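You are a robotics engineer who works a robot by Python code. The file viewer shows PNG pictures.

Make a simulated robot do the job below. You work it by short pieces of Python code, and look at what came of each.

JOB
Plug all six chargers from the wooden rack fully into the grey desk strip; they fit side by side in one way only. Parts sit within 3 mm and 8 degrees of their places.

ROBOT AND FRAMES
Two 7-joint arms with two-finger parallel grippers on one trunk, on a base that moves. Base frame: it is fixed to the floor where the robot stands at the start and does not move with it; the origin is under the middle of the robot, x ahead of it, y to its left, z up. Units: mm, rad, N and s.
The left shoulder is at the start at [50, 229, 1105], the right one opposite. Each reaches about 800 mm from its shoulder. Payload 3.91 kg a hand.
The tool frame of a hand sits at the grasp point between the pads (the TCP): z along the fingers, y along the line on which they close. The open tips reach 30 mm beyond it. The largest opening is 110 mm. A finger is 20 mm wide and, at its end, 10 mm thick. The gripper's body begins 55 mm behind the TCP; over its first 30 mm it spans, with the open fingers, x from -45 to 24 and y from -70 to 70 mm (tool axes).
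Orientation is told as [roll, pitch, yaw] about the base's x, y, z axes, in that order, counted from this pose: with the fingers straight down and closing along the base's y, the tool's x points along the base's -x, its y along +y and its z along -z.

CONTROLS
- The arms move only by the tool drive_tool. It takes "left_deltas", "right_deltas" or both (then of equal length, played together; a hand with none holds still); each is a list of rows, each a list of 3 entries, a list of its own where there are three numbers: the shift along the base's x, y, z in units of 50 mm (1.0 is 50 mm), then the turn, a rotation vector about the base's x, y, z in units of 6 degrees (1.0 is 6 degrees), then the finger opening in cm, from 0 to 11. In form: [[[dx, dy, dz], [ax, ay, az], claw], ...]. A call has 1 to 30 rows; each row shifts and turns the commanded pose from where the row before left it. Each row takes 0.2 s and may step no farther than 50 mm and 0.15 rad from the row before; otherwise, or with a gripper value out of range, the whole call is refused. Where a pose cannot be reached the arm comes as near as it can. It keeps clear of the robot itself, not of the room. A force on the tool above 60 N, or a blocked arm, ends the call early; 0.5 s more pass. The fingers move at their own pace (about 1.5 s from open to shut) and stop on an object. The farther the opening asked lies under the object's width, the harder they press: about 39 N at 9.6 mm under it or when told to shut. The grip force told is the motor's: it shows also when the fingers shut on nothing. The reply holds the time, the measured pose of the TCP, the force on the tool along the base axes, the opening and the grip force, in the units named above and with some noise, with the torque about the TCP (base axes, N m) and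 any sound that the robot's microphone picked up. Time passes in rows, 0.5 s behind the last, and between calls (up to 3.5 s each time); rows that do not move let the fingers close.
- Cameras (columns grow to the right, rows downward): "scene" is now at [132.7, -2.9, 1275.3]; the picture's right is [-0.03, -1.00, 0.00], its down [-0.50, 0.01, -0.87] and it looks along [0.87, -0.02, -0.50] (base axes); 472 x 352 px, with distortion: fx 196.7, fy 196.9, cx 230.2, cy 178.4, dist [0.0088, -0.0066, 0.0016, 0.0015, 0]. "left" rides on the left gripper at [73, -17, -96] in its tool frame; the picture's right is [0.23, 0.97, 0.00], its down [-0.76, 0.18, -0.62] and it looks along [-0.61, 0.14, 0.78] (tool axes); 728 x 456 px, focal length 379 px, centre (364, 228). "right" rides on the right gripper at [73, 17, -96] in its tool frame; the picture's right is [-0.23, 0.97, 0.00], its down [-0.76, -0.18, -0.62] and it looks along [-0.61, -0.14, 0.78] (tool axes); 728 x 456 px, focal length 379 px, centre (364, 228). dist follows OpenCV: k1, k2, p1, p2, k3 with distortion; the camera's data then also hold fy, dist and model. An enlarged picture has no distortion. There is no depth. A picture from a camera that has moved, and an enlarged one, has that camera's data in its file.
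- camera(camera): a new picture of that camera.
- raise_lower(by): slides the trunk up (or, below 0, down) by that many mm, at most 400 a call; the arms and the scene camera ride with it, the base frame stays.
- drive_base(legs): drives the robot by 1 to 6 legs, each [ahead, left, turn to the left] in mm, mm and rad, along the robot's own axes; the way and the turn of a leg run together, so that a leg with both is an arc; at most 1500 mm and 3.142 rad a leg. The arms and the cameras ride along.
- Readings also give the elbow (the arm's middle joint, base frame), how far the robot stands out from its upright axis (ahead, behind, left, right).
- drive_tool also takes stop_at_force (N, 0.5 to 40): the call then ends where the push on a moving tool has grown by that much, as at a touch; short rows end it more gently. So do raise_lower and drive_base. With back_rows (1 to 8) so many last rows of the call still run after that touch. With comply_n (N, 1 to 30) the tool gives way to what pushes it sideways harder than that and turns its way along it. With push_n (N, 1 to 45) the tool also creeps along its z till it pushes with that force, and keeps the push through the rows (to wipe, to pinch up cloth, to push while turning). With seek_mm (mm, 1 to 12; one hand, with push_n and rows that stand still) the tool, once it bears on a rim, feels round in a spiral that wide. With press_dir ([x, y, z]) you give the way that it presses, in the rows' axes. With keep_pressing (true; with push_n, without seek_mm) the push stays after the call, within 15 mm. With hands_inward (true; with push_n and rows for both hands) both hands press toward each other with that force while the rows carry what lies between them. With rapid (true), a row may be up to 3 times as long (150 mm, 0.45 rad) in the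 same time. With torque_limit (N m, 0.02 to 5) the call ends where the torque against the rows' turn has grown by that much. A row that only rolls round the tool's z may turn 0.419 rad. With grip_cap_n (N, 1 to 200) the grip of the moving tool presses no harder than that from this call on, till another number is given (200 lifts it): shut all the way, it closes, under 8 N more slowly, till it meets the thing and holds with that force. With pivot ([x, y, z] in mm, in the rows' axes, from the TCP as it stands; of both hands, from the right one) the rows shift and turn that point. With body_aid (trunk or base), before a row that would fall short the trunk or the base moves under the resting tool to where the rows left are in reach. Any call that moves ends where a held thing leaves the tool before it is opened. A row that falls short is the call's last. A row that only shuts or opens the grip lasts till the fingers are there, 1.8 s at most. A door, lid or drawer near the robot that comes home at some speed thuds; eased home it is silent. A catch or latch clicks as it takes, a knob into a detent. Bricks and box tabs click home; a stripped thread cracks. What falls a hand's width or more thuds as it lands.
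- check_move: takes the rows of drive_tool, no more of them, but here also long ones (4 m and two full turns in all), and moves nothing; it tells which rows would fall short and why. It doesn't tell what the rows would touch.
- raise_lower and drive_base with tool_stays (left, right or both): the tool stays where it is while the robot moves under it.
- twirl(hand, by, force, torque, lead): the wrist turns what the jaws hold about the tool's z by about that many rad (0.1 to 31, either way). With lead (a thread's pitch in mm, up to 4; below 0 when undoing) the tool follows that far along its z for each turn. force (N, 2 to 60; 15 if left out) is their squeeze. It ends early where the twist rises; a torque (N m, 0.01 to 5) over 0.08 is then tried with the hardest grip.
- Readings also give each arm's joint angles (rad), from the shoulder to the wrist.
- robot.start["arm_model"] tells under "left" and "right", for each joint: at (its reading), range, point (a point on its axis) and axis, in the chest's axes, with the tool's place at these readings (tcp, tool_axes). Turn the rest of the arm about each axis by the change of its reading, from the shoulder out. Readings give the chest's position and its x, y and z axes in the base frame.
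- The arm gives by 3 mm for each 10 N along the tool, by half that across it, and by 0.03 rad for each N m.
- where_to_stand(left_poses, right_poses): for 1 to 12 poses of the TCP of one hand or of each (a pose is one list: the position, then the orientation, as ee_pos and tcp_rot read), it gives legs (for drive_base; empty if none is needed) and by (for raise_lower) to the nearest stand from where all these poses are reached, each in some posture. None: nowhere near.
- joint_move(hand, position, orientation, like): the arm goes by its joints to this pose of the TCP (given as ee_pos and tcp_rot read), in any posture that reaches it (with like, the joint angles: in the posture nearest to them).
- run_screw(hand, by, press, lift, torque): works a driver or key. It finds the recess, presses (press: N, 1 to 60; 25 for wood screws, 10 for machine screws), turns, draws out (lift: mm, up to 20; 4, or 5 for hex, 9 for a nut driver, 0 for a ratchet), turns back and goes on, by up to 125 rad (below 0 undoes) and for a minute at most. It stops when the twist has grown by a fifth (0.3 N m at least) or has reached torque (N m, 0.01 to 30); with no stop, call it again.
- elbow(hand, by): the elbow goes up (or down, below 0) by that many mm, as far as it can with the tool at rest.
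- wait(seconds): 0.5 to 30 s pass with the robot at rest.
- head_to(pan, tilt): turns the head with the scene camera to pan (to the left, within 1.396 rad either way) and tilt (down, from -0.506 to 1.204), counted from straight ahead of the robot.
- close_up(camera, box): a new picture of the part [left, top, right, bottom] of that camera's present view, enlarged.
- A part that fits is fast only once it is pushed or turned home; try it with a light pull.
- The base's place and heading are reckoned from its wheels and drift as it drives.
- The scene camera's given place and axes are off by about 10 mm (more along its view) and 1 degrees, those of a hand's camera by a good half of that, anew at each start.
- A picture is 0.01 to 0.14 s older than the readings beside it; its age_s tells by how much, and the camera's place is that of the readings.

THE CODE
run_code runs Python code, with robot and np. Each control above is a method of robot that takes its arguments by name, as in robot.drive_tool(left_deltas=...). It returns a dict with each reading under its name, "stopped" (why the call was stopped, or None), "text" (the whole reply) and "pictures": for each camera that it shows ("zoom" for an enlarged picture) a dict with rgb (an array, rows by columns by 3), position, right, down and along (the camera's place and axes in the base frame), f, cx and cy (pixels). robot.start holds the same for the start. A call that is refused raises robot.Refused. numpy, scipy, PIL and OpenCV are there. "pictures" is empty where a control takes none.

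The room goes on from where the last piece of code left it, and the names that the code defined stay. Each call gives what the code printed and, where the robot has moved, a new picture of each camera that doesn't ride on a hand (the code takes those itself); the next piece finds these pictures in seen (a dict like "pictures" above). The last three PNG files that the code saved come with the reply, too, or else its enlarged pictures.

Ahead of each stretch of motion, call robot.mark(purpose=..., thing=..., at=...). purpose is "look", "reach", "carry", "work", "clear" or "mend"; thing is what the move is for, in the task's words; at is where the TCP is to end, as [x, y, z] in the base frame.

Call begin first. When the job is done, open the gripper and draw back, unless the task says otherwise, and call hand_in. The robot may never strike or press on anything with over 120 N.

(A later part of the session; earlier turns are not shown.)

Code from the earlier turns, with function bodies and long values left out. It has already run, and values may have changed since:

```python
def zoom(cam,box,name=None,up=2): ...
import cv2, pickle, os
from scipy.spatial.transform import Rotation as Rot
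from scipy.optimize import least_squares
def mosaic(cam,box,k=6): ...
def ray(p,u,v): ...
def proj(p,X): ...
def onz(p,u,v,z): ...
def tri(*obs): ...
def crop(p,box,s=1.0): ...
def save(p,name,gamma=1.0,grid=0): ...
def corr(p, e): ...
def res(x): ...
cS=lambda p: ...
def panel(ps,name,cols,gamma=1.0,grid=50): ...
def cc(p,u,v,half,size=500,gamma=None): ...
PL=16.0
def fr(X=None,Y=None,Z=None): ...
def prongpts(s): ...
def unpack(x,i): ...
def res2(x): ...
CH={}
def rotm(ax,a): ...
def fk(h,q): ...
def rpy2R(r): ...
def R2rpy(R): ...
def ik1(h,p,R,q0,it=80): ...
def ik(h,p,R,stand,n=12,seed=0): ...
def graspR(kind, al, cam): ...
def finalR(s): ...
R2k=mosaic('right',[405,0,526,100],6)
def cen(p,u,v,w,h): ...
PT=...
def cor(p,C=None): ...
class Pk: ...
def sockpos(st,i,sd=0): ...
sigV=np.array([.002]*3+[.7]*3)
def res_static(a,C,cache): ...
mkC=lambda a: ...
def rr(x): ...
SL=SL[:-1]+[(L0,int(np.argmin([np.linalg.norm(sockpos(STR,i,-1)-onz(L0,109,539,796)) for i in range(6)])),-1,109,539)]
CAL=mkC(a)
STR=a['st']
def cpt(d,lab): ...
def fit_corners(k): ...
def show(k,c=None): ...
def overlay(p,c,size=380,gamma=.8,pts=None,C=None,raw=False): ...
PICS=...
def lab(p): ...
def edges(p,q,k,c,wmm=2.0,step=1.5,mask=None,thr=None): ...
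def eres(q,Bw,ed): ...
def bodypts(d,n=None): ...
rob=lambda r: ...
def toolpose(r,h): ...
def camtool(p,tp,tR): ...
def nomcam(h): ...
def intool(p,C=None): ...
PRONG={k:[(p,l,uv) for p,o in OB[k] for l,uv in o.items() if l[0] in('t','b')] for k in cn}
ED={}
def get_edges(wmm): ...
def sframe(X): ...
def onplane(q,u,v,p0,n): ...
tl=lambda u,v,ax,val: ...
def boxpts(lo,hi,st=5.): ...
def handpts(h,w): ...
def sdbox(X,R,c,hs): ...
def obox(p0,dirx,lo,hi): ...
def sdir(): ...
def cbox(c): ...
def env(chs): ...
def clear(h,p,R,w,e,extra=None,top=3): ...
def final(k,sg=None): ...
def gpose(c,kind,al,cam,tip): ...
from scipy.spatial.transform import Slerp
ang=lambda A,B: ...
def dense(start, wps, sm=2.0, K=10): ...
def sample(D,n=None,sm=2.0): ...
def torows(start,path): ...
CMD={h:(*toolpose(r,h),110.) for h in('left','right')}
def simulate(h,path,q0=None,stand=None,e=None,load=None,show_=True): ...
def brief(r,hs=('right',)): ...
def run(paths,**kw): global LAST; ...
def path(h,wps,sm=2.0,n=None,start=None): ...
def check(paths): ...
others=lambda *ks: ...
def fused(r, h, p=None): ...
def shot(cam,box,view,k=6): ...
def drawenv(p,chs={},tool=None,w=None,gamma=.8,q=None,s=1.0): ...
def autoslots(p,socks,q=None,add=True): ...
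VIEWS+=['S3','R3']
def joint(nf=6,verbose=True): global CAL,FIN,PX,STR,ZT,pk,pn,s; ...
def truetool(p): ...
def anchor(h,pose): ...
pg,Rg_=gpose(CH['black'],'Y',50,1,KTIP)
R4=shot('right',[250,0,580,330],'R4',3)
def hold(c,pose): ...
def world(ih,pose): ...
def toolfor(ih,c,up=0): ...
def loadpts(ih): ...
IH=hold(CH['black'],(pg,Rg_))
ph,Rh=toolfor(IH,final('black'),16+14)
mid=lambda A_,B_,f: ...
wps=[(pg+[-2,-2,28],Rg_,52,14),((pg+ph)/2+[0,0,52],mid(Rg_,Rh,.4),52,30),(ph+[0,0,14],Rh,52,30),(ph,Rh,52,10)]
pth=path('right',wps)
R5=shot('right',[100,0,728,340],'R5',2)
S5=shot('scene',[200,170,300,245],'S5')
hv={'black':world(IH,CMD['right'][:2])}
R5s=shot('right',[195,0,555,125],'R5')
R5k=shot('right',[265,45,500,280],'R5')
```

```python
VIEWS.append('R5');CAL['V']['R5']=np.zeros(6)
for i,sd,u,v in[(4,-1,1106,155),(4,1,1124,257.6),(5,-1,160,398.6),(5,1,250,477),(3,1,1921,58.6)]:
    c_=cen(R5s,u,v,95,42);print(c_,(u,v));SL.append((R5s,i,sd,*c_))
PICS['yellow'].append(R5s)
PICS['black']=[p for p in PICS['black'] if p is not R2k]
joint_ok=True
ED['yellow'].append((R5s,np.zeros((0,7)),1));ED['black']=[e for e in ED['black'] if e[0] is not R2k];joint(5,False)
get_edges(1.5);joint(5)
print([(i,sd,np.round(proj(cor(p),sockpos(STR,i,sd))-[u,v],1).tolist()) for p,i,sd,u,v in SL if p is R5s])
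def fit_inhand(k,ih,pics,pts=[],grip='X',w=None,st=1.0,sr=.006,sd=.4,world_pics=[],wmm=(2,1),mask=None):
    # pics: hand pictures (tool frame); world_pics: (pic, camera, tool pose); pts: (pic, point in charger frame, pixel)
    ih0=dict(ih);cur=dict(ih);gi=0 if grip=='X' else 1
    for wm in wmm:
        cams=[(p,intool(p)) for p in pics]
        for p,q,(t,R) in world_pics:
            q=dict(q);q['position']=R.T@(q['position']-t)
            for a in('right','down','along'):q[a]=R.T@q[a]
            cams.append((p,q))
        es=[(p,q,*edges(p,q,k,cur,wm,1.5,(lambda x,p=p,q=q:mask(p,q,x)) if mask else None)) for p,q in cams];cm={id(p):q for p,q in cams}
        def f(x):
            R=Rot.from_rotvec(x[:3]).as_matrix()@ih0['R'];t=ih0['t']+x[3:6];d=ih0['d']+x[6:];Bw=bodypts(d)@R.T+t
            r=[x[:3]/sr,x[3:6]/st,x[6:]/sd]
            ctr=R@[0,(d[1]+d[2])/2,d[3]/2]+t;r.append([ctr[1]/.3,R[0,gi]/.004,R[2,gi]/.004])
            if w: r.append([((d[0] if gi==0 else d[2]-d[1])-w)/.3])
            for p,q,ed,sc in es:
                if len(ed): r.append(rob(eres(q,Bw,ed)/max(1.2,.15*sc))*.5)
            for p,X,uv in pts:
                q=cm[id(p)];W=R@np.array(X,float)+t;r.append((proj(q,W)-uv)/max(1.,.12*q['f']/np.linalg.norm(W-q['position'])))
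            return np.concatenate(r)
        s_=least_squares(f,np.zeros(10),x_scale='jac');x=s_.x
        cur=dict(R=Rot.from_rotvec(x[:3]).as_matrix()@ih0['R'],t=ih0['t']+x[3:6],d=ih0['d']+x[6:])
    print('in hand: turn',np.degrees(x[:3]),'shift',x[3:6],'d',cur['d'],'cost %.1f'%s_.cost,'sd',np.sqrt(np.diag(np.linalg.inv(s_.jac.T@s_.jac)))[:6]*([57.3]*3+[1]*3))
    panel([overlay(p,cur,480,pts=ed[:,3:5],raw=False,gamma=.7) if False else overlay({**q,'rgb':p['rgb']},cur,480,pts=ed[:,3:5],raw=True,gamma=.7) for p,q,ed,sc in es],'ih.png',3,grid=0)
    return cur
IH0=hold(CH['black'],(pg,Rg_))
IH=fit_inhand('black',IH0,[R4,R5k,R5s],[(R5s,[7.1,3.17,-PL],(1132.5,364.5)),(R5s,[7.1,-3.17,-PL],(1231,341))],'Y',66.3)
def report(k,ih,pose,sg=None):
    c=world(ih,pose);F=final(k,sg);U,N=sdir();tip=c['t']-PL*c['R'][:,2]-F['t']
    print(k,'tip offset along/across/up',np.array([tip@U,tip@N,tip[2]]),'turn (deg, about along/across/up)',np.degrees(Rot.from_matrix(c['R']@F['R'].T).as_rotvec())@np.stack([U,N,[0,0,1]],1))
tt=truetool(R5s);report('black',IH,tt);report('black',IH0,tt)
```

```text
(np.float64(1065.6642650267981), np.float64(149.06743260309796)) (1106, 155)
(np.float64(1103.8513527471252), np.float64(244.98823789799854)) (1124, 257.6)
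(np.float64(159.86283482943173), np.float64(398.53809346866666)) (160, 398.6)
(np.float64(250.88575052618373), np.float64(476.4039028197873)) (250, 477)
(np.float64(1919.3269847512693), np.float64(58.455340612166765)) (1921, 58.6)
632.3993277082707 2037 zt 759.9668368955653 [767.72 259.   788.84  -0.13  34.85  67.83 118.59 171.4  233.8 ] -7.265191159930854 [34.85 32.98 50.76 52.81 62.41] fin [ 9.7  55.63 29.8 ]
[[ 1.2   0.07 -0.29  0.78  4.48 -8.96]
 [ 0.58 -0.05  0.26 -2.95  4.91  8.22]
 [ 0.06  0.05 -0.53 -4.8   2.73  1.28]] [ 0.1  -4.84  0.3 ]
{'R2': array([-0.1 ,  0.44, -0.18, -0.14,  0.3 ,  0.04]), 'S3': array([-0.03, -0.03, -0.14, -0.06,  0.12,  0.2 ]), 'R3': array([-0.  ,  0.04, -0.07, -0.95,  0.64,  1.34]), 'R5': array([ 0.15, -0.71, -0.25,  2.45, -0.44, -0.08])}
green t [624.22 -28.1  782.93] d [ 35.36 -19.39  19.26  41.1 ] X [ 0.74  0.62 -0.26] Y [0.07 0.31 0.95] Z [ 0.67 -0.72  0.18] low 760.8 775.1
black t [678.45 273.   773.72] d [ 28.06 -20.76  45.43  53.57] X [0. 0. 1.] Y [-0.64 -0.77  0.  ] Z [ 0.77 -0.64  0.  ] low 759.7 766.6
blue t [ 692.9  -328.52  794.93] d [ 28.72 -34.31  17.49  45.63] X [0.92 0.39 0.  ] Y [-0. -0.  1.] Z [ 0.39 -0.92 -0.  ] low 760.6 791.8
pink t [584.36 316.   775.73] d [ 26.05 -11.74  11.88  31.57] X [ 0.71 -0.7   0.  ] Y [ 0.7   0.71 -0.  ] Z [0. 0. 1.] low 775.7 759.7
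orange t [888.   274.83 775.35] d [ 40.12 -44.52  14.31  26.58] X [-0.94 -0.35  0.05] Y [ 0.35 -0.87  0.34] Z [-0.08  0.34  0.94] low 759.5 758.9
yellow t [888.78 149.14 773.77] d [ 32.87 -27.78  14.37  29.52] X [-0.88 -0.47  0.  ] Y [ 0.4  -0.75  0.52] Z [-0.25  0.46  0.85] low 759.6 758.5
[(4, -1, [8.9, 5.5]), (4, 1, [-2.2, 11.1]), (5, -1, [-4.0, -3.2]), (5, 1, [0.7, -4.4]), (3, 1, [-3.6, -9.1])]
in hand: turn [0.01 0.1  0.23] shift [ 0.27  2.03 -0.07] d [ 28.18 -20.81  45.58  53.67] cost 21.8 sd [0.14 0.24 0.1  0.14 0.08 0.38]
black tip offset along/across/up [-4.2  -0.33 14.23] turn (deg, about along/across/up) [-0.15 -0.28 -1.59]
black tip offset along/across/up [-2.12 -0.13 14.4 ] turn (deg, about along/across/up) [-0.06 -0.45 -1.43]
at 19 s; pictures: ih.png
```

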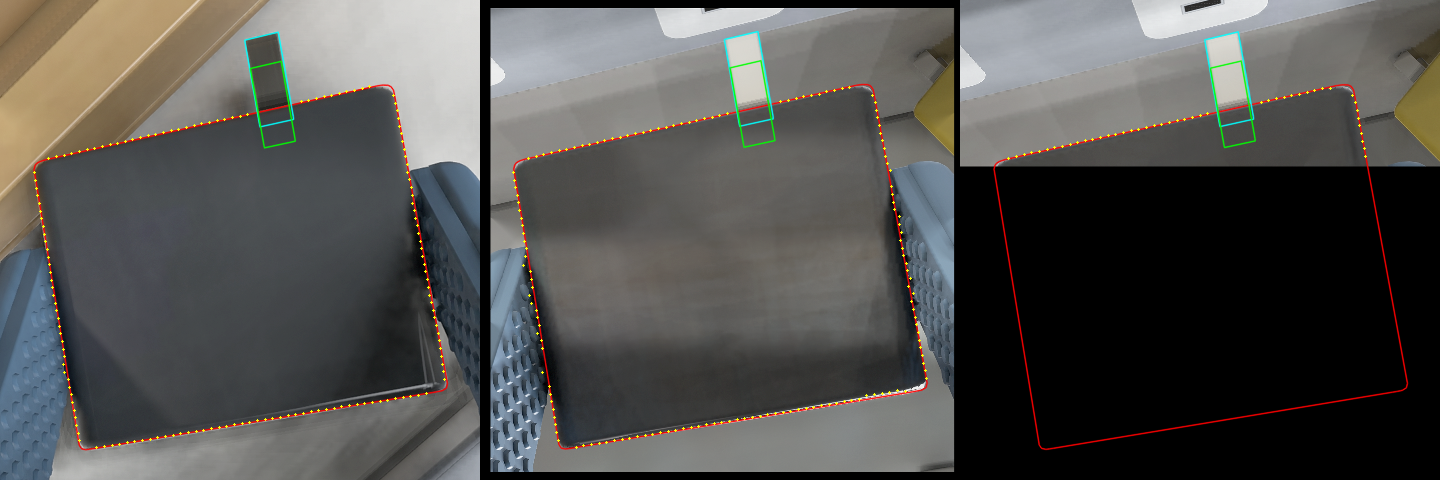

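```python
SL[:]=[s_ for s_ in SL if s_[0] is not R5s]+[(R5s,4,-1,1106.3,155),(R5s,4,1,1124.2,257.6),(R5s,5,-1,159.9,398.5),(R5s,5,1,250.7,476.6),(R5s,3,1,1920.5,58.5)]
joint(6,False);get_edges(1.5);joint(5)
print([(i,sd,np.round(proj(cor(p),sockpos(STR,i,sd))-[u,v],1).tolist()) for p,i,sd,u,v in SL if p is R5s])
IH0=hold(CH['black'],(pg,Rg_))
IH=fit_inhand('black',IH0,[R4,R5k,R5s],[(R5s,[7.1,3.17,-PL],(1132.5,364.5)),(R5s,[7.1,-3.17,-PL],(1231,341))],'Y',66.3)
tt=truetool(R5s);report('black',IH,tt);report('black',IH0,tt);print(tt[0]-CMD['right'][0])
```

```text
126.5987889322631 2087 zt 760.667991506266 [769.05 260.05 790.09  -0.14  34.99  68.01 118.97 170.88 233.68] -8.035489508775461 [34.99 33.02 50.96 51.91 62.79] fin [ 9.75 55.82 29.9 ]
[[ 1.42  0.27  0.17 -1.37  6.68 -9.61]
 [ 0.48 -0.    0.36 -3.13  4.69  7.82]
 [ 0.    0.69  0.01 -6.93  2.55  0.74]] [ 0.15 -3.65  0.01]
{'R2': array([-0.07, -0.01,  0.02,  0.14,  0.34, -0.08]), 'S3': array([ 0.01, -0.02, -0.04, -0.15, -0.16,  0.07]), 'R3': array([ 0.01,  0.02, -0.05,  0.09, -0.13,  0.26]), 'R5': array([ 0.09, -0.03,  0.1 ,  0.05, -0.22, -0.12])}
green t [622.68 -25.33 782.96] d [ 35.48 -19.29  19.17  41.03] X [ 0.74  0.62 -0.25] Y [0.07 0.3  0.95] Z [ 0.66 -0.73  0.18] low 761.1 775.3
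black t [679.5  274.63 775.18] d [ 28.68 -20.59  45.45  53.48] X [-0.  0.  1.] Y [-0.65 -0.76  0.  ] Z [ 0.76 -0.65  0.  ] low 760.8 768.1
blue t [ 687.97 -325.83  794.58] d [ 28.75 -34.17  17.15  45.49] X [0.92 0.38 0.  ] Y [-0. -0.  1.] Z [ 0.38 -0.92 -0.  ] low 760.4 791.4
pink t [586.27 318.54 776.53] d [ 26.06 -11.96  11.99  31.15] X [ 0.71 -0.71 -0.  ] Y [ 0.71  0.71 -0.  ] Z [ 0. -0.  1.] low 776.5 760.5
orange t [890.21 274.74 776.33] d [ 40.38 -45.12  13.89  26.86] X [-0.94 -0.34  0.07] Y [ 0.35 -0.88  0.33] Z [-0.06  0.33  0.94] low 760.6 759.8
yellow t [889.01 148.9  774.92] d [ 32.78 -28.26  14.13  29.52] X [-0.88 -0.47  0.01] Y [ 0.41 -0.76  0.51] Z [-0.23  0.45  0.86] low 760.8 759.5
[(4, -1, [0.3, 0.5]), (4, 1, [0.1, 0.0]), (5, -1, [-0.3, -0.1]), (5, 1, [0.0, -0.3]), (3, 1, [-0.3, -0.1])]
in hand: turn [-0.01  0.08  0.07] shift [-0.5   0.09  0.21] d [ 28.6  -20.69  45.54  53.51] cost 19.0 sd [0.14 0.23 0.1  0.14 0.08 0.38]
black tip offset along/across/up [-2.23 -0.13 13.51] turn (deg, about along/across/up) [ 0.09  0.47 -0.04]
black tip offset along/across/up [-2.12 -0.59 13.26] turn (deg, about along/across/up) [ 0.17  0.41 -0.  ]
[ 0.15  1.72 -0.38]
at 19 s; pictures: ih.png
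```

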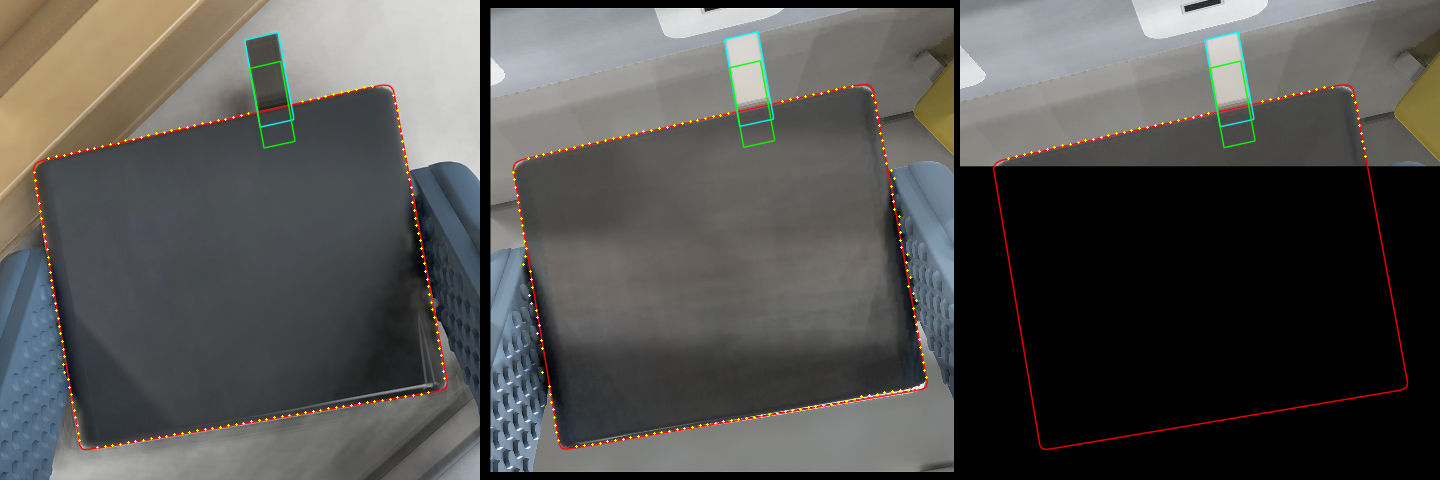

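```python
anchor('right',tt)
p1,R1=toolfor(IH,final('black'),PL+2.0)
r=run({'right':path('right',[(p1+[0,0,5],R1,52,5),(p1,R1,52,4)],sm=1.2)})
R6=shot('right',[195,0,555,150],'R6')
save(drawenv(crop(R6,[0,0,2160,900],.7),{'black':world(IH,R6['tool'])}),'a.png',1,100);save(crop(R6,[850,100,1450,700],2),'b.png',1,100)
```

```text
anchor [ 0.15  1.72 -0.38] [ 0.25 -0.22 -0.05]
right t 20.6 pos [719.9  83.  849.9] -cmd [0.01 1.22 0.95] rot err(deg) [-0.1  -0.03 -0.02] F [0.0, 1.4, -1.7] M [-0.03, 0.04, 0.01] w 66.2 gf 39.0 q [1.524, 1.175, -1.682, 2.398, -2.576, 1.365, -1.63] chest [268.6, 334.7, 1010.6]
  > right joints allow a turn about the tool's z of: [5.411, -1.745]
at 21 s; pictures: scene, a.png, b.png
```

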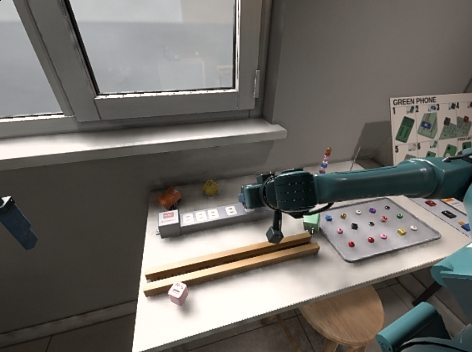

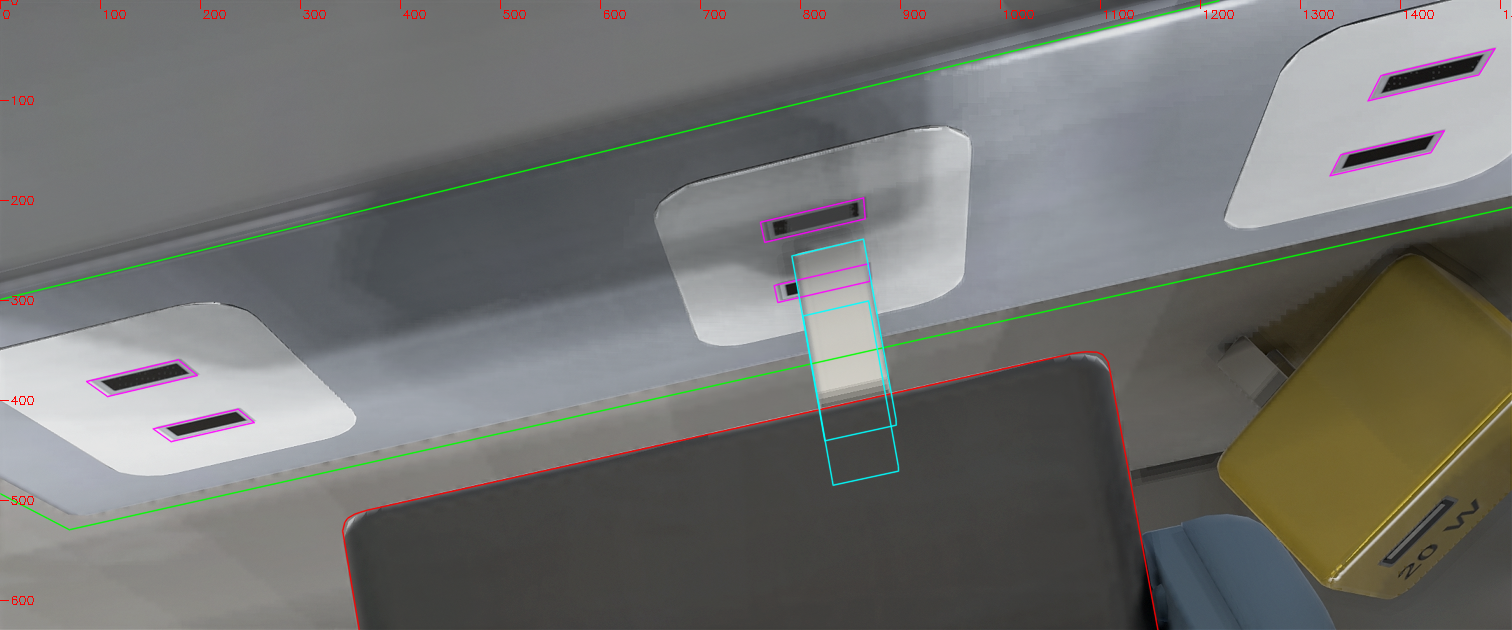

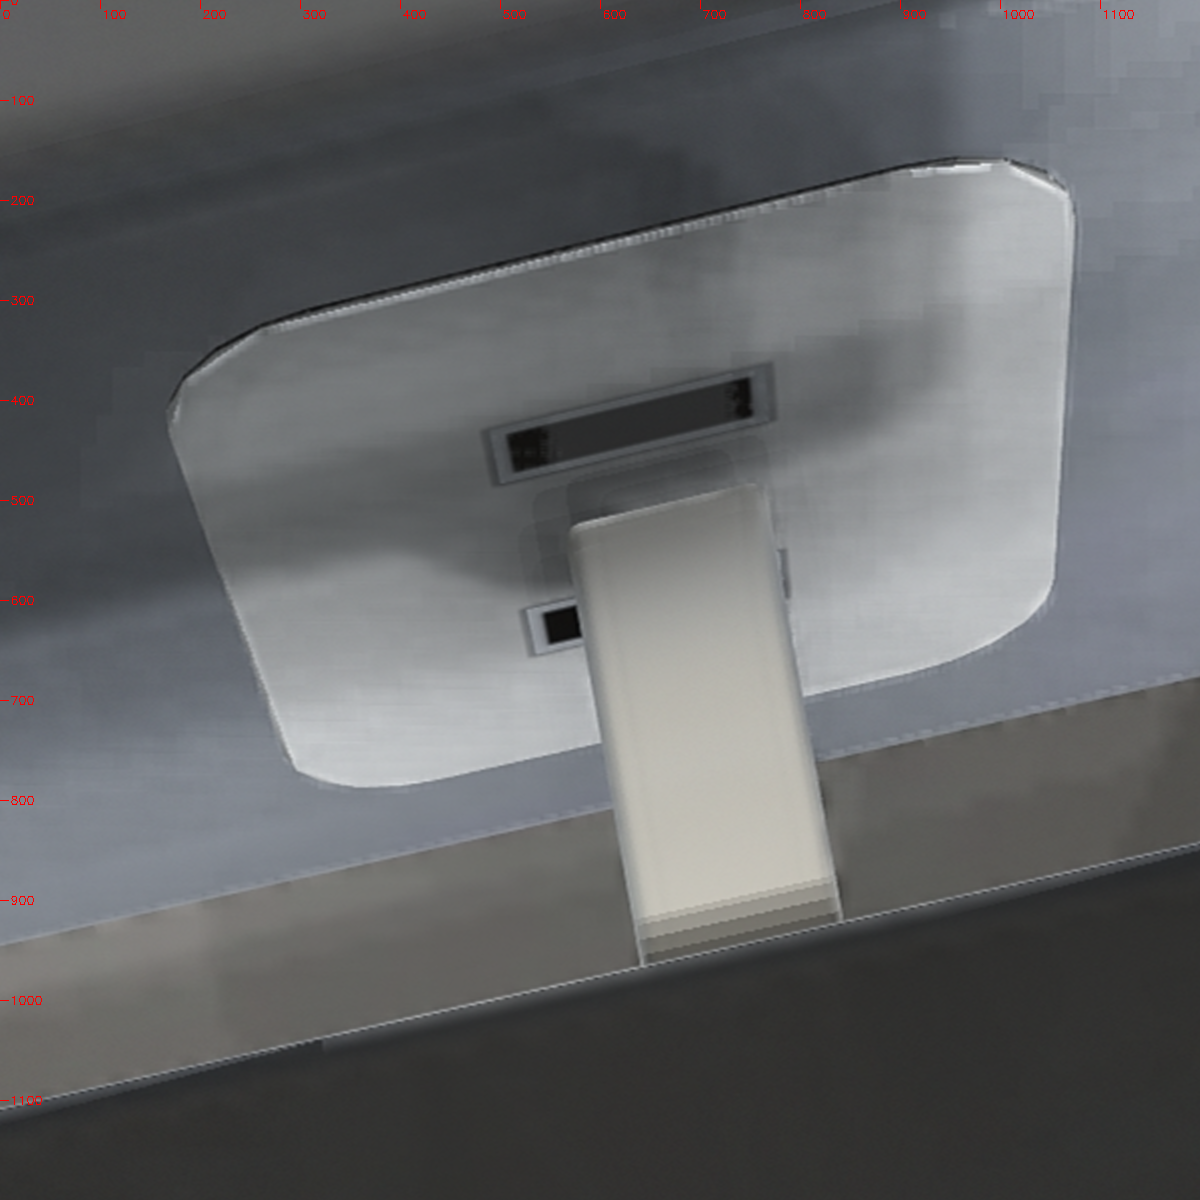

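```python
def rectify(p,q,X0,hu,hn,res=20):
    U,N=sdir();a,b=np.meshgrid(np.arange(-hu*res,hu*res+1)/res,np.arange(-hn*res,hn*res+1)/res)
    uv=proj(q,X0+a[...,None]*U+b[...,None]*N).astype(np.float32)
    return cv2.remap(p['rgb'],uv[...,0],uv[...,1],cv2.INTER_CUBIC,borderValue=0),uv
def findslots(p,lst,q=None,rng=2.5):
    q=q or cor(p);U,N=sdir();o=[];res=20
    a,b=np.meshgrid(np.arange(-110,111)/res,np.arange(-60,61)/res);inside=lambda x,y:((np.abs(a)<=x)&(np.abs(b)<=y)).astype(np.float32)
    Tm=inside(5.1,2.5)-inside(4.5,1.9);Tm/=Tm.sum();Ti=inside(4.4,1.8)-inside(3.2,.7);Tm=Tm-Ti/Ti.sum()
    for i,sd in lst:
        X=sockpos(STR,i,sd);im,uv=rectify(p,q,X,5.5+rng,3+rng)
        if uv.min()<0 or uv[...,0].max()>p['rgb'].shape[1] or uv[...,1].max()>p['rgb'].shape[0]: continue
        g=np.log(im.astype(np.float32).mean(2)+30);sc=cv2.GaussianBlur(cv2.matchTemplate(g,Tm,cv2.TM_CCORR),(0,0),3)
        j,k=np.unravel_index(sc.argmax(),sc.shape);du,dn=k/res-rng,j/res-rng
        o.append((p,i,sd,*proj(q,X+U*du+N*dn)));print('s%d%+d'%(i+1,sd),'%.2f %.2f sc %.2f'%(du,dn,sc.max()),end='; ')
    print();return o
def localize(p,obs,extra=[],sv=None):
    v=p['view'];C=dict(CAL);C['V']=dict(CAL['V'])
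    def f(x):
        C['V'][v]=x;r=[x/(sigV if sv is None else sv)]
        for pp,i,sd,u,w in obs: q=cor(pp,C);X=sockpos(STR,i,sd);r.append((proj(q,X)-[u,w])/max(.7,.06*q['f']/np.linalg.norm(X-q['position'])))
        for pp,X,uv,sg in extra: r.append((proj(cor(pp,C),X)-uv)/sg)
        return np.concatenate(r)
    s_=least_squares(f,np.zeros(6),x_scale='jac');CAL['V'][v]=s_.x;print('localize',v,s_.x*([57.3]*3+[1]*3),'cost %.1f'%s_.cost,'max res %.1f'%np.abs(s_.fun[6:]).max())
both=lambda *ii:[(i,sd) for i in ii for sd in(1,-1)]
ob=findslots(R6,both(3,5)+[(4,-1)]);print([np.round(o[3:],1) for o in ob]);localize(R6,ob)
tt=truetool(R6);report('black',IH,tt);print(tt[0]-CMD['right'][0])
```

```text
s4+1 -0.05 -0.30 sc 0.71; s6+1 -0.35 -0.25 sc 0.63; s6-1 -0.35 -0.10 sc 0.61; s5-1 -0.25 -0.60 sc 0.31; 
[array([1981.9,  216.3]), array([294. , 605.2]), array([207. , 538.2]), array([1164.6,  308.7])]
localize R6 [ 0.06  0.02  0.04 -0.31  0.39 -0.05] cost 5.1 max res 2.5
black tip offset along/across/up [-0.56  0.19  3.04] turn (deg, about along/across/up) [-0.01 -0.08  0.02]
[0.3  0.6  1.06]
at 21 s; pictures: none, as the robot has not moved
```

```python
anchor('right',tt)
U,N=sdir();pf,Rf=toolfor(IH,final('black'))
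robot.mark(purpose='work',thing='push the black charger into the fifth socket',at=pf.tolist())
pth=[(pf+U*.15+[0,0,z],Rf,52.) for z in(18,15.5,13,10,7,4,1,-1)]
r=run({'right':pth},stop_at_force=20)
print('above seat',toolpose(r,'right')[0]-pf)
R7=shot('right',[195,0,555,170],'R7');save(crop(R7,[0,0,2160,1020],.7),'a.png',1,100)
```

```text
anchor [0.3  0.6  1.06] [-0.08  0.02  0.02]
right t 22.6 pos [718.7  81.6 836.9] -cmd [-1.17 -0.03  6.95] rot err(deg) [ 0.19 -1.11  0.11] F [0.1, 0.7, 8.9] M [0.1, -0.27, -0.01] w 66.2 gf 38.9 q [1.477, 1.182, -1.703, 2.396, -2.66, 1.34, -1.597] chest [268.1, 335.0, 1010.7]
  > right joints allow a turn about the tool's z of: [5.236, -1.745]
above seat [-1.19 -0.18  5.95]
at 23 s; pictures: scene, a.png
```

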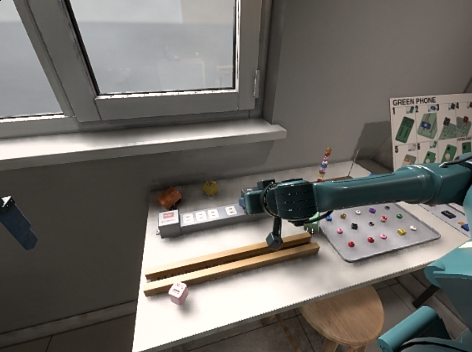

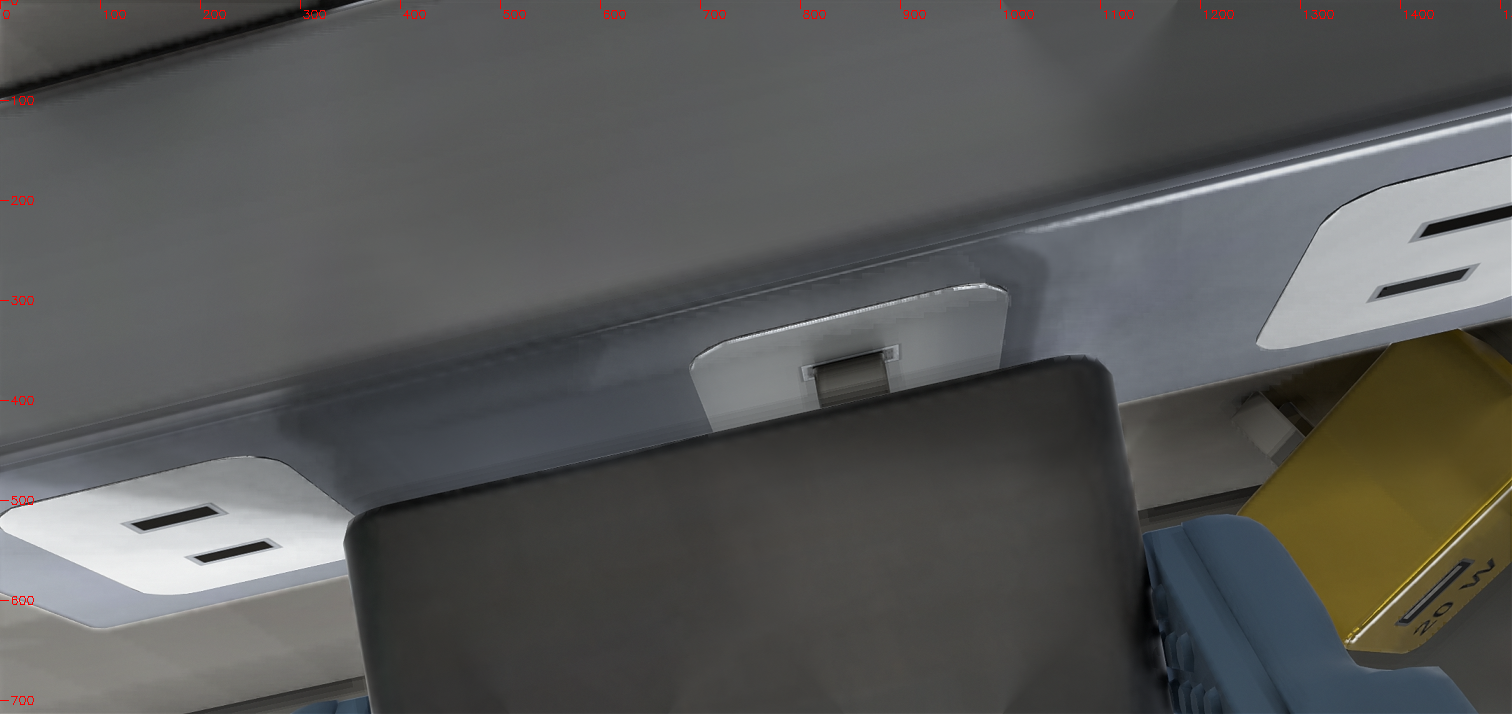

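```python
p0,R0_,_=CMD['right']
pth=[(p0+np.array([2.0,-.3,-12])*f,rotm(-U,np.radians(1.9)*f)@R0_,52.) for f in(.25,.5,.75,1)]
r=run({'right':pth},stop_at_force=20)
print('above seat',toolpose(r,'right')[0]-pf,np.degrees(Rot.from_matrix(toolpose(r,'right')[1]@Rf.T).as_rotvec()))
R7=shot('right',[195,0,555,170],'R7');save(crop(R7,[0,0,2160,1020],.7),'a.png',.8,100)
```

```text
right t 23.7 pos [719.7  81.  831.3] -cmd [-2.17 -0.33 13.35] rot err(deg) [-0.09 -1.78  0.05] F [-4.3, 0.1, 22.9] M [0.01, -0.4, -0.02] w 66.2 gf 39.4 q [1.468, 1.176, -1.703, 2.379, -2.644, 1.326, -1.607] chest [267.8, 335.0, 1010.9]
  > right joints allow a turn about the tool's z of: [5.236, -1.745]
  > heard: snap
above seat [-0.19 -0.78  0.35] [0.18 0.1  0.05]
at 24 s; pictures: scene, a.png
```

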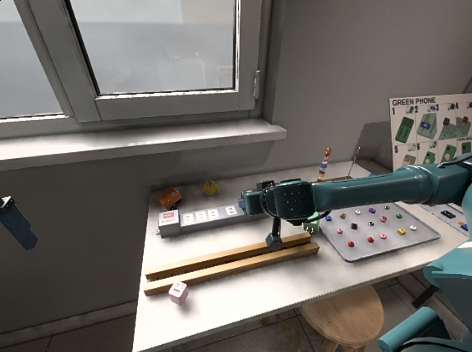

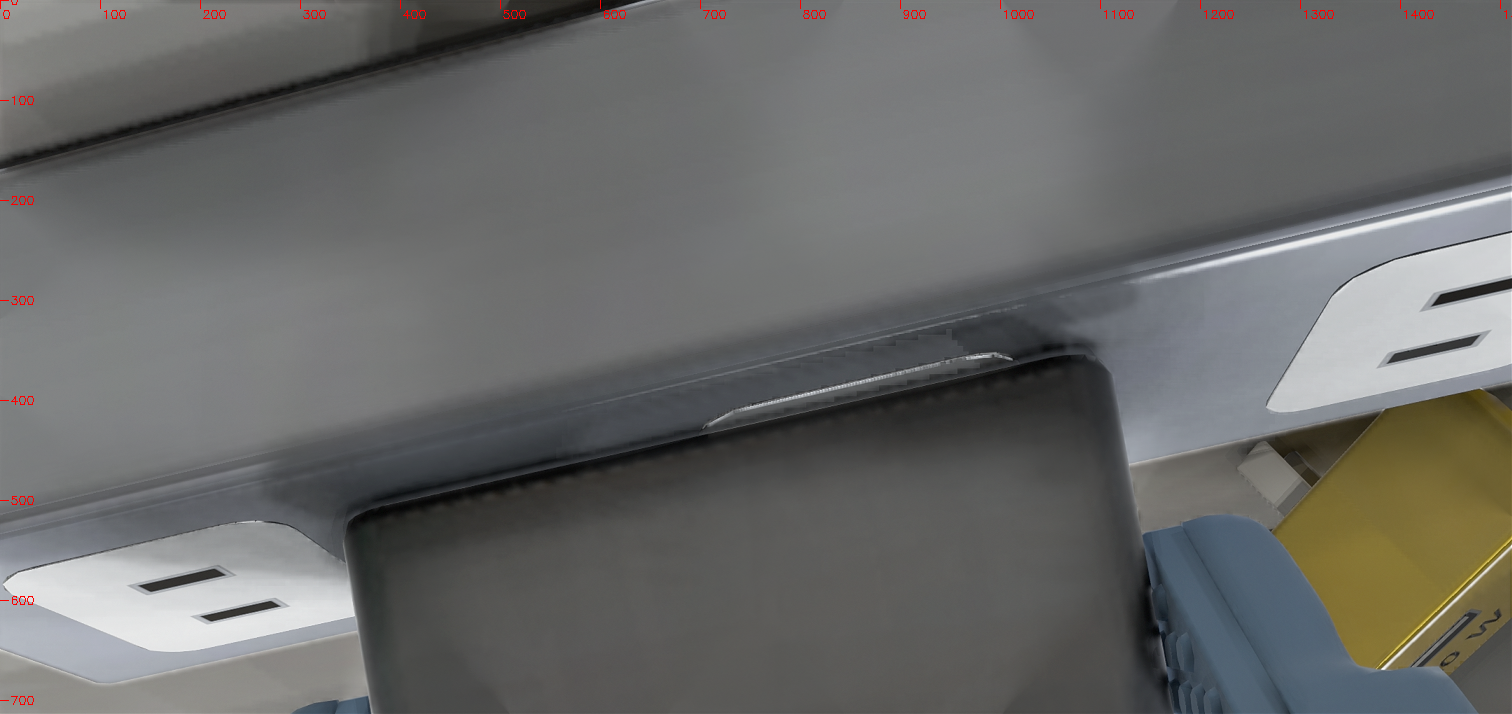

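```python
ob=[(R7,5,-1,182/.7,580/.7),(R7,5,1,240/.7,611/.7),(R7,3,1,1434/.7,349/.7)]
localize(R7,ob)
IH2=fit_inhand('black',IH,[R7],[],'Y',66.3,st=.3,sr=.003,sd=.05)
report('black',IH2,truetool(R7))
NOW=dict(CH);NOW['black']=final('black')
GT=[0,-3,16]
gg,Rgg=gpose(CH['green'],'X',49,1,GT)
print(gg,R2rpy(Rgg),np.degrees(ang(Rgg,Rf)))
zt_=Rgg[:,2]
pre=gg-20*zt_+[0,0,32]
wps=[(pf-Rf[:,2]*45+[0,0,25],Rf,84,22),((pf+gg)/2+[-20,0,115],mid(Rf,Rgg,.45),70,35),(pre+[-5,5,25],mid(Rf,Rgg,.93),56,35),(pre,Rgg,54,20)]
pth=path('right',wps,start=(pf,Rf,80))
q=simulate('right',pth,e=env(NOW))
simulate('right',path('right',[(gg,Rgg,52,8)],start=(pre,Rgg,54)),q0=q,e=env(NOW))
check({'right':pth})
```

```text
localize R7 [-0.    0.04  0.    0.2  -0.57  0.44] cost 1.5 max res 0.8
in hand: turn [ 0.02 -0.   -0.02] shift [ 0.05 -0.02 -0.01] d [ 28.6  -20.7   45.54  53.51] cost 1.9 sd [0.13 0.17 0.1  0.09 0.07 0.2 ]
black tip offset along/across/up [ -0.01   0.59 -16.11] turn (deg, about along/across/up) [-0.04  0.23  0.12]
[647.73 -45.31 808.12] [-0.29  0.51 -1.02] 94.61610622748866
right 19 rows; ik err 6.6 margin 0.03 q [ 1.64  1.18 -1.62  1.49 -1.11  1.98 -1.79] [(7.5, 0, 'finger', 'black'), (16.9, 18, 'finger', 'green'), (18.6, 0, 'finger', 'strip'), (26.3, 0, 'cam', 'rack'), (43.7, 18, 'ring', 'tower')]
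right 8 rows; ik err 0.1 margin 0.04 q [ 1.55  1.2  -1.66  1.54 -1.15  1.86 -1.81] [(4.0, 2, 'finger', 'green'), (8.5, 7, 'finger', 'table'), (12.9, 7, 'finger', 'tray'), (18.7, 7, 'finger', 'beads'), (20.7, 7, 'wrist', 'tower')]
every row is in reach
at 24 s; pictures: scene, ih.png
```

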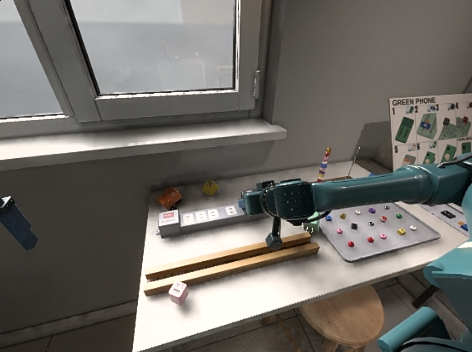

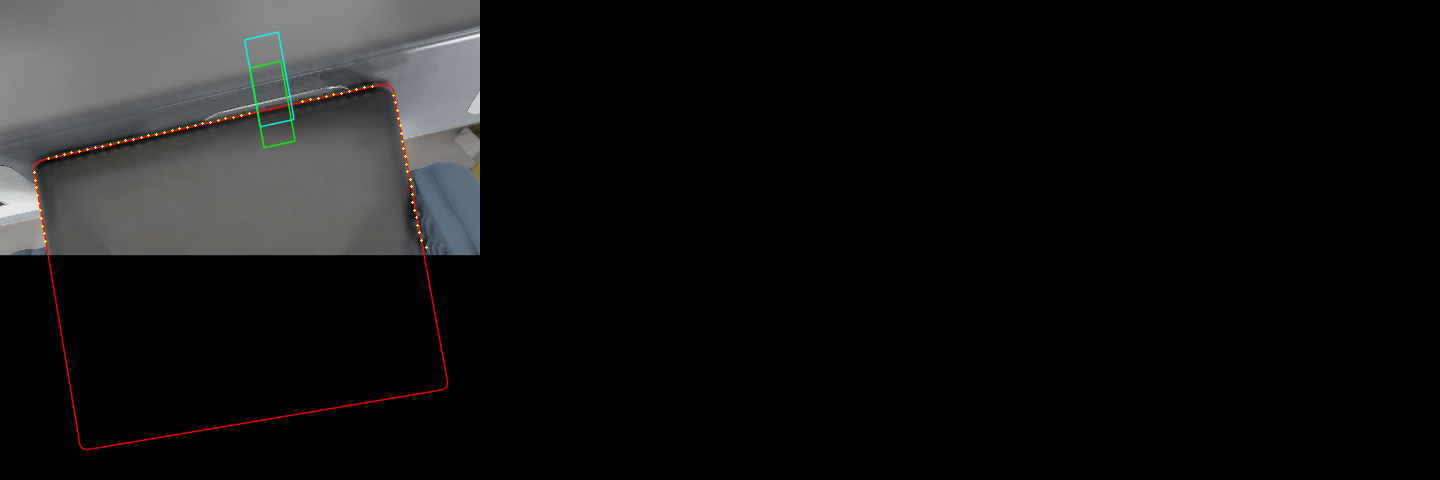

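```python
gg,Rgg=gpose(CH['green'],'X',50,1,GT);pre=gg-20*Rgg[:,2]+[0,0,32]
robot.mark(purpose='clear',thing='black charger',at=(pf-Rf[:,2]*45+[0,0,25]).tolist())
p0,R0_,_=CMD['right']
r=run({'right':[((p0+pf)/2,mid(R0_,Rf,.5),52.),(pf-[0,0,1],Rf,52.),(pf-[0,0,1],Rf,82.)]})
robot.mark(purpose='reach',thing='green charger',at=gg.tolist())
wps=[(pf-Rf[:,2]*45+[0,0,25],Rf,84,22),((pf+gg)/2+[-25,0,100],mid(Rf,Rgg,.45),70,35),(pre+[-8,8,22],mid(Rf,Rgg,.93),56,35),(pre,Rgg,54,20)]
pth=path('right',wps);simulate('right',pth,e=env(NOW))
r=run({'right':pth})
R8=shot('right',[0,0,728,340],'R8',2);R8g=shot('right',[300,60,490,260],'R8');S8=shot('scene',[150,175,345,260],'S8')
save(drawenv(R8,NOW,R8['tool'],54),'a.png',1,100);save(drawenv(S8,NOW,R8['tool'],54),'b.png',1,100)
```

```text
right t 24.6 pos [718.5  80.6 830.4] -cmd [-1.39 -1.18  0.45] rot err(deg) [ 0.15 -0.07  0.11] F [-0.6, 0.1, -0.1] M [-0.03, -0.01, 0.0] w 82.2 gf 0.0 q [1.466, 1.182, -1.703, 2.391, -2.651, 1.335, -1.604] chest [267.7, 333.7, 1010.8]
  > right joints allow a turn about the tool's z of: [5.236, -1.745]
right 19 rows; ik err 6.8 margin 0.03 q [ 1.63  1.18 -1.6   1.5  -1.13  1.98 -1.78] [(8.2, 0, 'finger', 'black'), (17.3, 18, 'finger', 'green'), (17.5, 0, 'finger', 'strip'), (25.3, 0, 'cam', 'rack'), (46.4, 18, 'body', 'tower')]
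right t 28.9 pos [655.7 -50.1 855.7] -cmd [-1.37 -0.46 -1.58] rot err(deg) [ 0.02  0.05 -0.05] F [-0.1, 0.2, 0.1] M [-0.02, -0.05, -0.01] w 53.5 gf 0.0 q [1.531, 1.183, -1.513, 1.508, -1.161, 1.976, -1.777] chest [267.9, 335.0, 1015.1]
  > right joints allow a turn about the tool's z of: [4.887, -1.222]
at 29 s; pictures: scene, a.png, b.png
```

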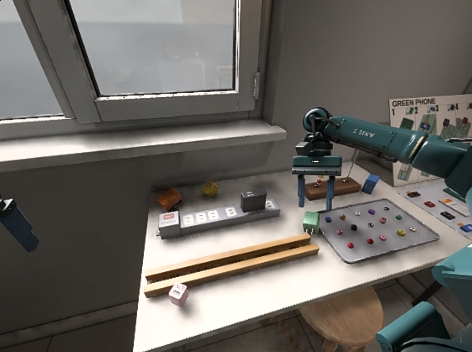

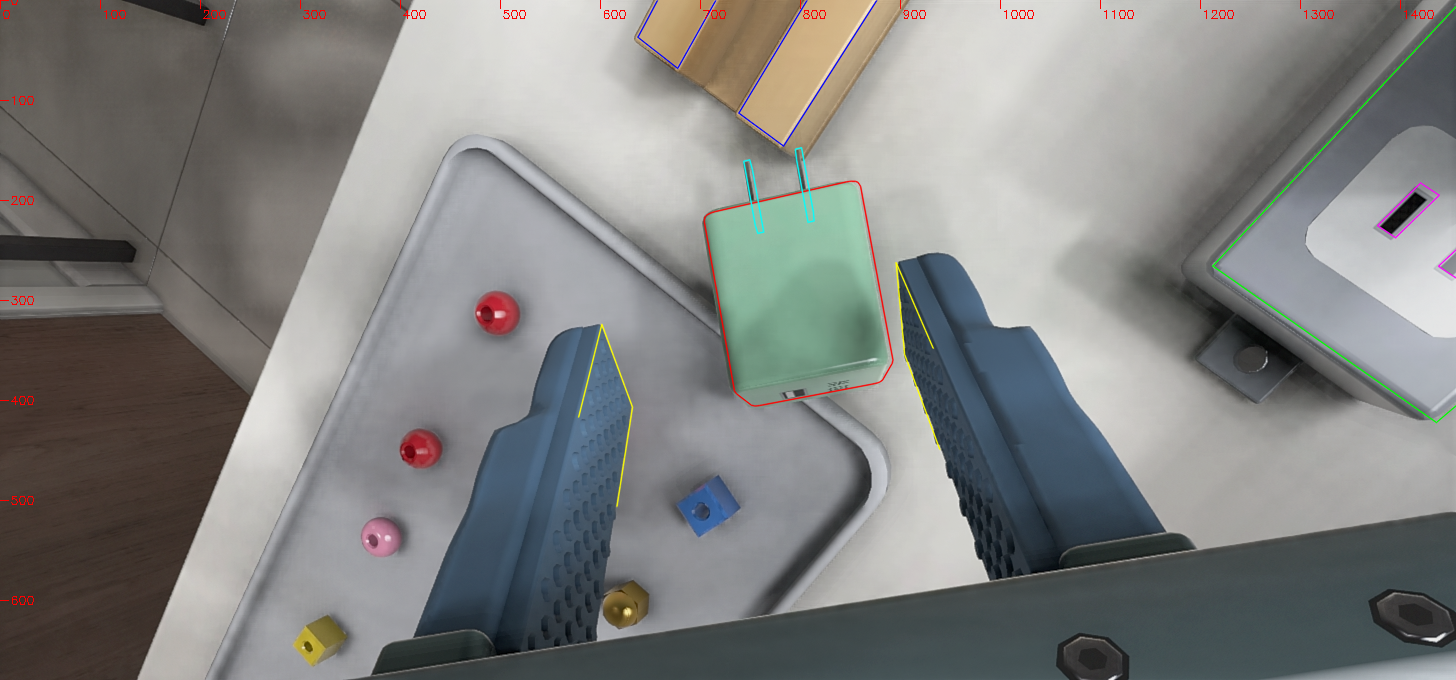

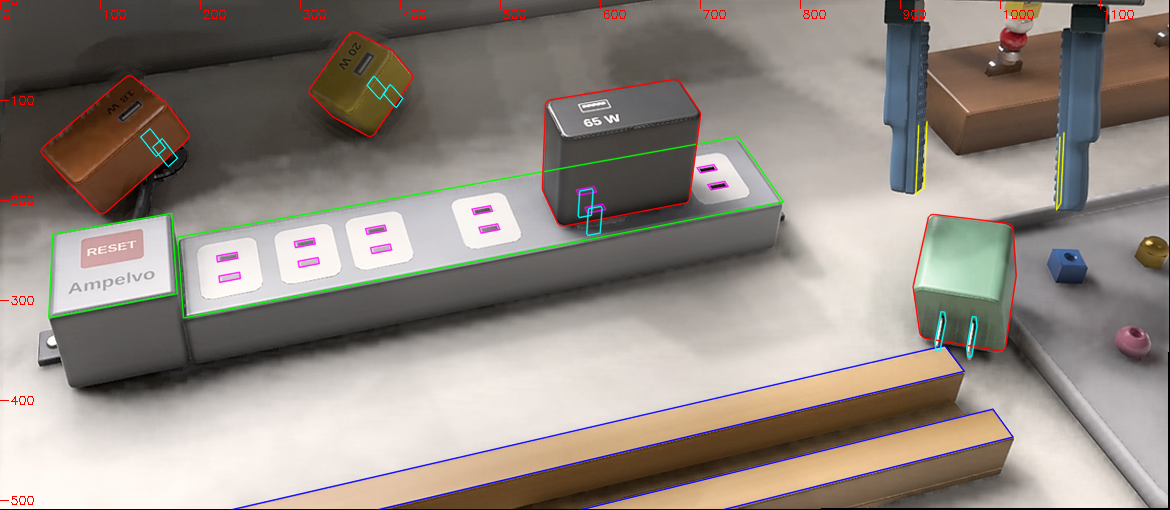

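```python
VIEWS.append('R8');CAL['V']['R8']=np.zeros(6)
for k,uv in{'rr1':(635,38),'rr2':(677,69),'rr3':(737,114),'rr4':(783,147),'bluebead':(702,511),'red1':(487,314),'red2':(410,451)}.items(): PT[k].append((R8,*uv))
SL.append((R8,5,-1,1404,213));PICS['green'].append(R8g)
PRONG['green']+=[(R8,('t',-1),(747.5,161)),(R8,('t',1),(798.5,149.5))]
get_edges(1.5);joint(5)
anchor('right',truetool(R8))
gg,Rgg=gpose(CH['green'],'X',50,1,GT)
pth=path('right',[(gg-8*Rgg[:,2]+[0,0,12],Rgg,52,16),(gg,Rgg,50,10)],sm=1.5);simulate('right',pth,e=env(NOW))
panel([overlay(p,CH['green'],400,pts=ed[:,3:5]) for p,ed,sc in ED['green']],'a.png',3,grid=0)
```

```text
140.74437380251646 2181 zt 760.8387864047228 [769.09 259.9  790.19  -0.14  34.99  68.01 118.98 170.9  233.73] -8.074955197744304 [34.99 33.02 50.97 51.92 62.82] fin [ 9.75 55.87 29.87]
[[ 1.42  0.3   0.18 -1.49  6.65 -9.75]
 [ 0.49 -0.03  0.36 -3.07  4.76  7.68]
 [-0.02  0.66 -0.01 -6.84  2.53  0.59]] [ 0.18 -3.52 -0.03]
{'S3': array([ 0.01, -0.01, -0.03, -0.18, -0.2 ,  0.05]), 'R3': array([ 0.02,  0.04, -0.03,  0.  , -0.07,  0.39]), 'R5': array([ 0.09, -0.05,  0.11, -0.06, -0.1 , -0.09]), 'R8': array([-0.03,  0.05, -0.11,  0.19, -0.11, -0.05])}
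green t [622.38 -25.14 783.37] d [ 35.52 -19.35  18.97  41.23] X [ 0.75  0.62 -0.25] Y [0.06 0.3  0.95] Z [ 0.66 -0.73  0.19] low 761.5 775.7
black t [679.54 274.54 775.28] d [ 28.7  -20.57  45.45  53.45] X [-0.  0.  1.] Y [-0.65 -0.76  0.  ] Z [ 0.76 -0.65  0.  ] low 760.9 768.2
blue t [ 687.61 -325.93  794.77] d [ 28.76 -34.17  17.16  45.5 ] X [0.92 0.38 0.  ] Y [-0. -0.  1.] Z [ 0.38 -0.92 -0.  ] low 760.6 791.6
pink t [586.34 318.54 776.67] d [ 26.06 -12.    12.05  31.09] X [ 0.71 -0.71 -0.  ] Y [ 0.71  0.71 -0.  ] Z [ 0. -0.  1.] low 776.7 760.7
orange t [890.33 274.51 776.42] d [ 40.39 -45.12  13.91  26.84] X [-0.94 -0.34  0.06] Y [ 0.34 -0.88  0.33] Z [-0.06  0.33  0.94] low 760.7 759.9
yellow t [889.01 148.66 775.04] d [ 32.8  -28.24  14.17  29.5 ] X [-0.88 -0.47  0.01] Y [ 0.4  -0.76  0.51] Z [-0.23  0.45  0.86] low 760.9 759.6
anchor [-1.1  -0.82 -1.34] [0.02 0.07 0.08]
right 5 rows; ik err 0.3 margin 0.03 q [ 1.49  1.21 -1.58  1.56 -1.18  1.87 -1.79] [(3.4, 1, 'finger', 'green'), (9.4, 4, 'finger', 'table'), (13.1, 4, 'finger', 'tray'), (19.5, 4, 'finger', 'beads'), (24.9, 4, 'wrist', 'tower')]
at 29 s; pictures: a.png
```

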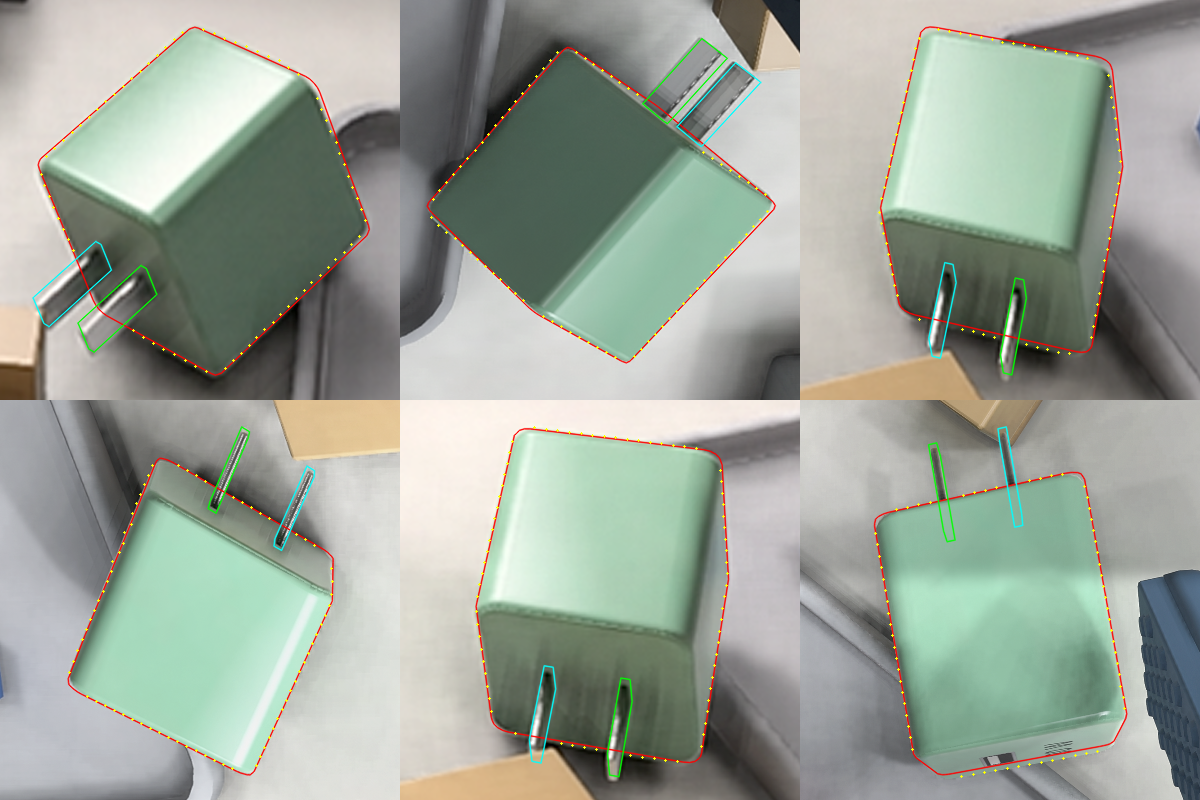

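```python
pth=path('right',[(gg-14*Rgg[:,2]+20*CH['green']['R'][:,1],Rgg,54,13),(gg,Rgg,51,11)],sm=1.5);simulate('right',pth,e=env(NOW))
r=run({'right':pth+[(gg,Rgg,22.)]})
R9=shot('right',[280,20,520,280],'R9',3)
IH=fit_inhand('green',hold(CH['green'],(gg,Rgg)),[R9],[],'X',r['right_grip_width'],sd=.2,sr=.01)
ph,Rh=toolfor(IH,final('green',-1),PL+22)
print(np.degrees(ang(Rh,Rgg)),ph,R2rpy(Rh))
wps=[(gg+[2,2,35],Rgg,22,16),((gg+ph)/2+[-25,0,55],mid(Rgg,Rh,.45),22,35),(ph+[0,0,14],Rh,22,35),(ph,Rh,22,10)]
pth=path('right',wps);NOW.pop('green')
simulate('right',pth,e=env(NOW),load=loadpts(IH))
check({'right':pth+[(*toolfor(IH,final('green',-1),-12),22.)]})
```

```text
right 6 rows; ik err 0.2 margin 0.03 q [ 1.5   1.21 -1.59  1.56 -1.18  1.87 -1.8 ] [(7.3, 3, 'finger', 'green'), (9.2, 5, 'finger', 'table'), (13.2, 5, 'finger', 'tray'), (19.2, 5, 'finger', 'beads'), (24.9, 5, 'wrist', 'tower')]
right t 31.6 pos [646.6 -44.8 808.8] -cmd [-0.39 -0.01 -0.12] rot err(deg) [-0.01  0.22  0.17] F [-0.8, -0.8, 0.1] M [0.01, -0.05, 0.01] w 35.2 gf 39.2 q [1.436, 1.201, -1.538, 1.552, -1.201, 1.862, -1.801] chest [267.9, 334.9, 1015.1]
  > right joints allow a turn about the tool's z of: [4.887, -1.222]
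in hand: turn [-0.02 -0.56  0.05] shift [0.53 0.21 0.18] d [ 35.36 -19.35  18.98  41.32] cost 11.9 sd [0.19 0.39 0.17 0.28 0.09 0.49]
85.37260033107087 [771.64 279.16 864.18] [-0.   -0.86 -1.71]
right 18 rows; ik err 0.3 margin 0.03 q [ 1.87 -0.27 -2.28  0.89 -1.23  1.97 -0.53] [(2.5, 0, 'load', 'rack'), (3.2, 0, 'load', 'tray'), (4.0, 0, 'load', 'table'), (13.8, 0, 'finger', 'tray'), (16.5, 0, 'load', 'beads')]
every row is in reach
at 32 s; pictures: scene, ih.png
```

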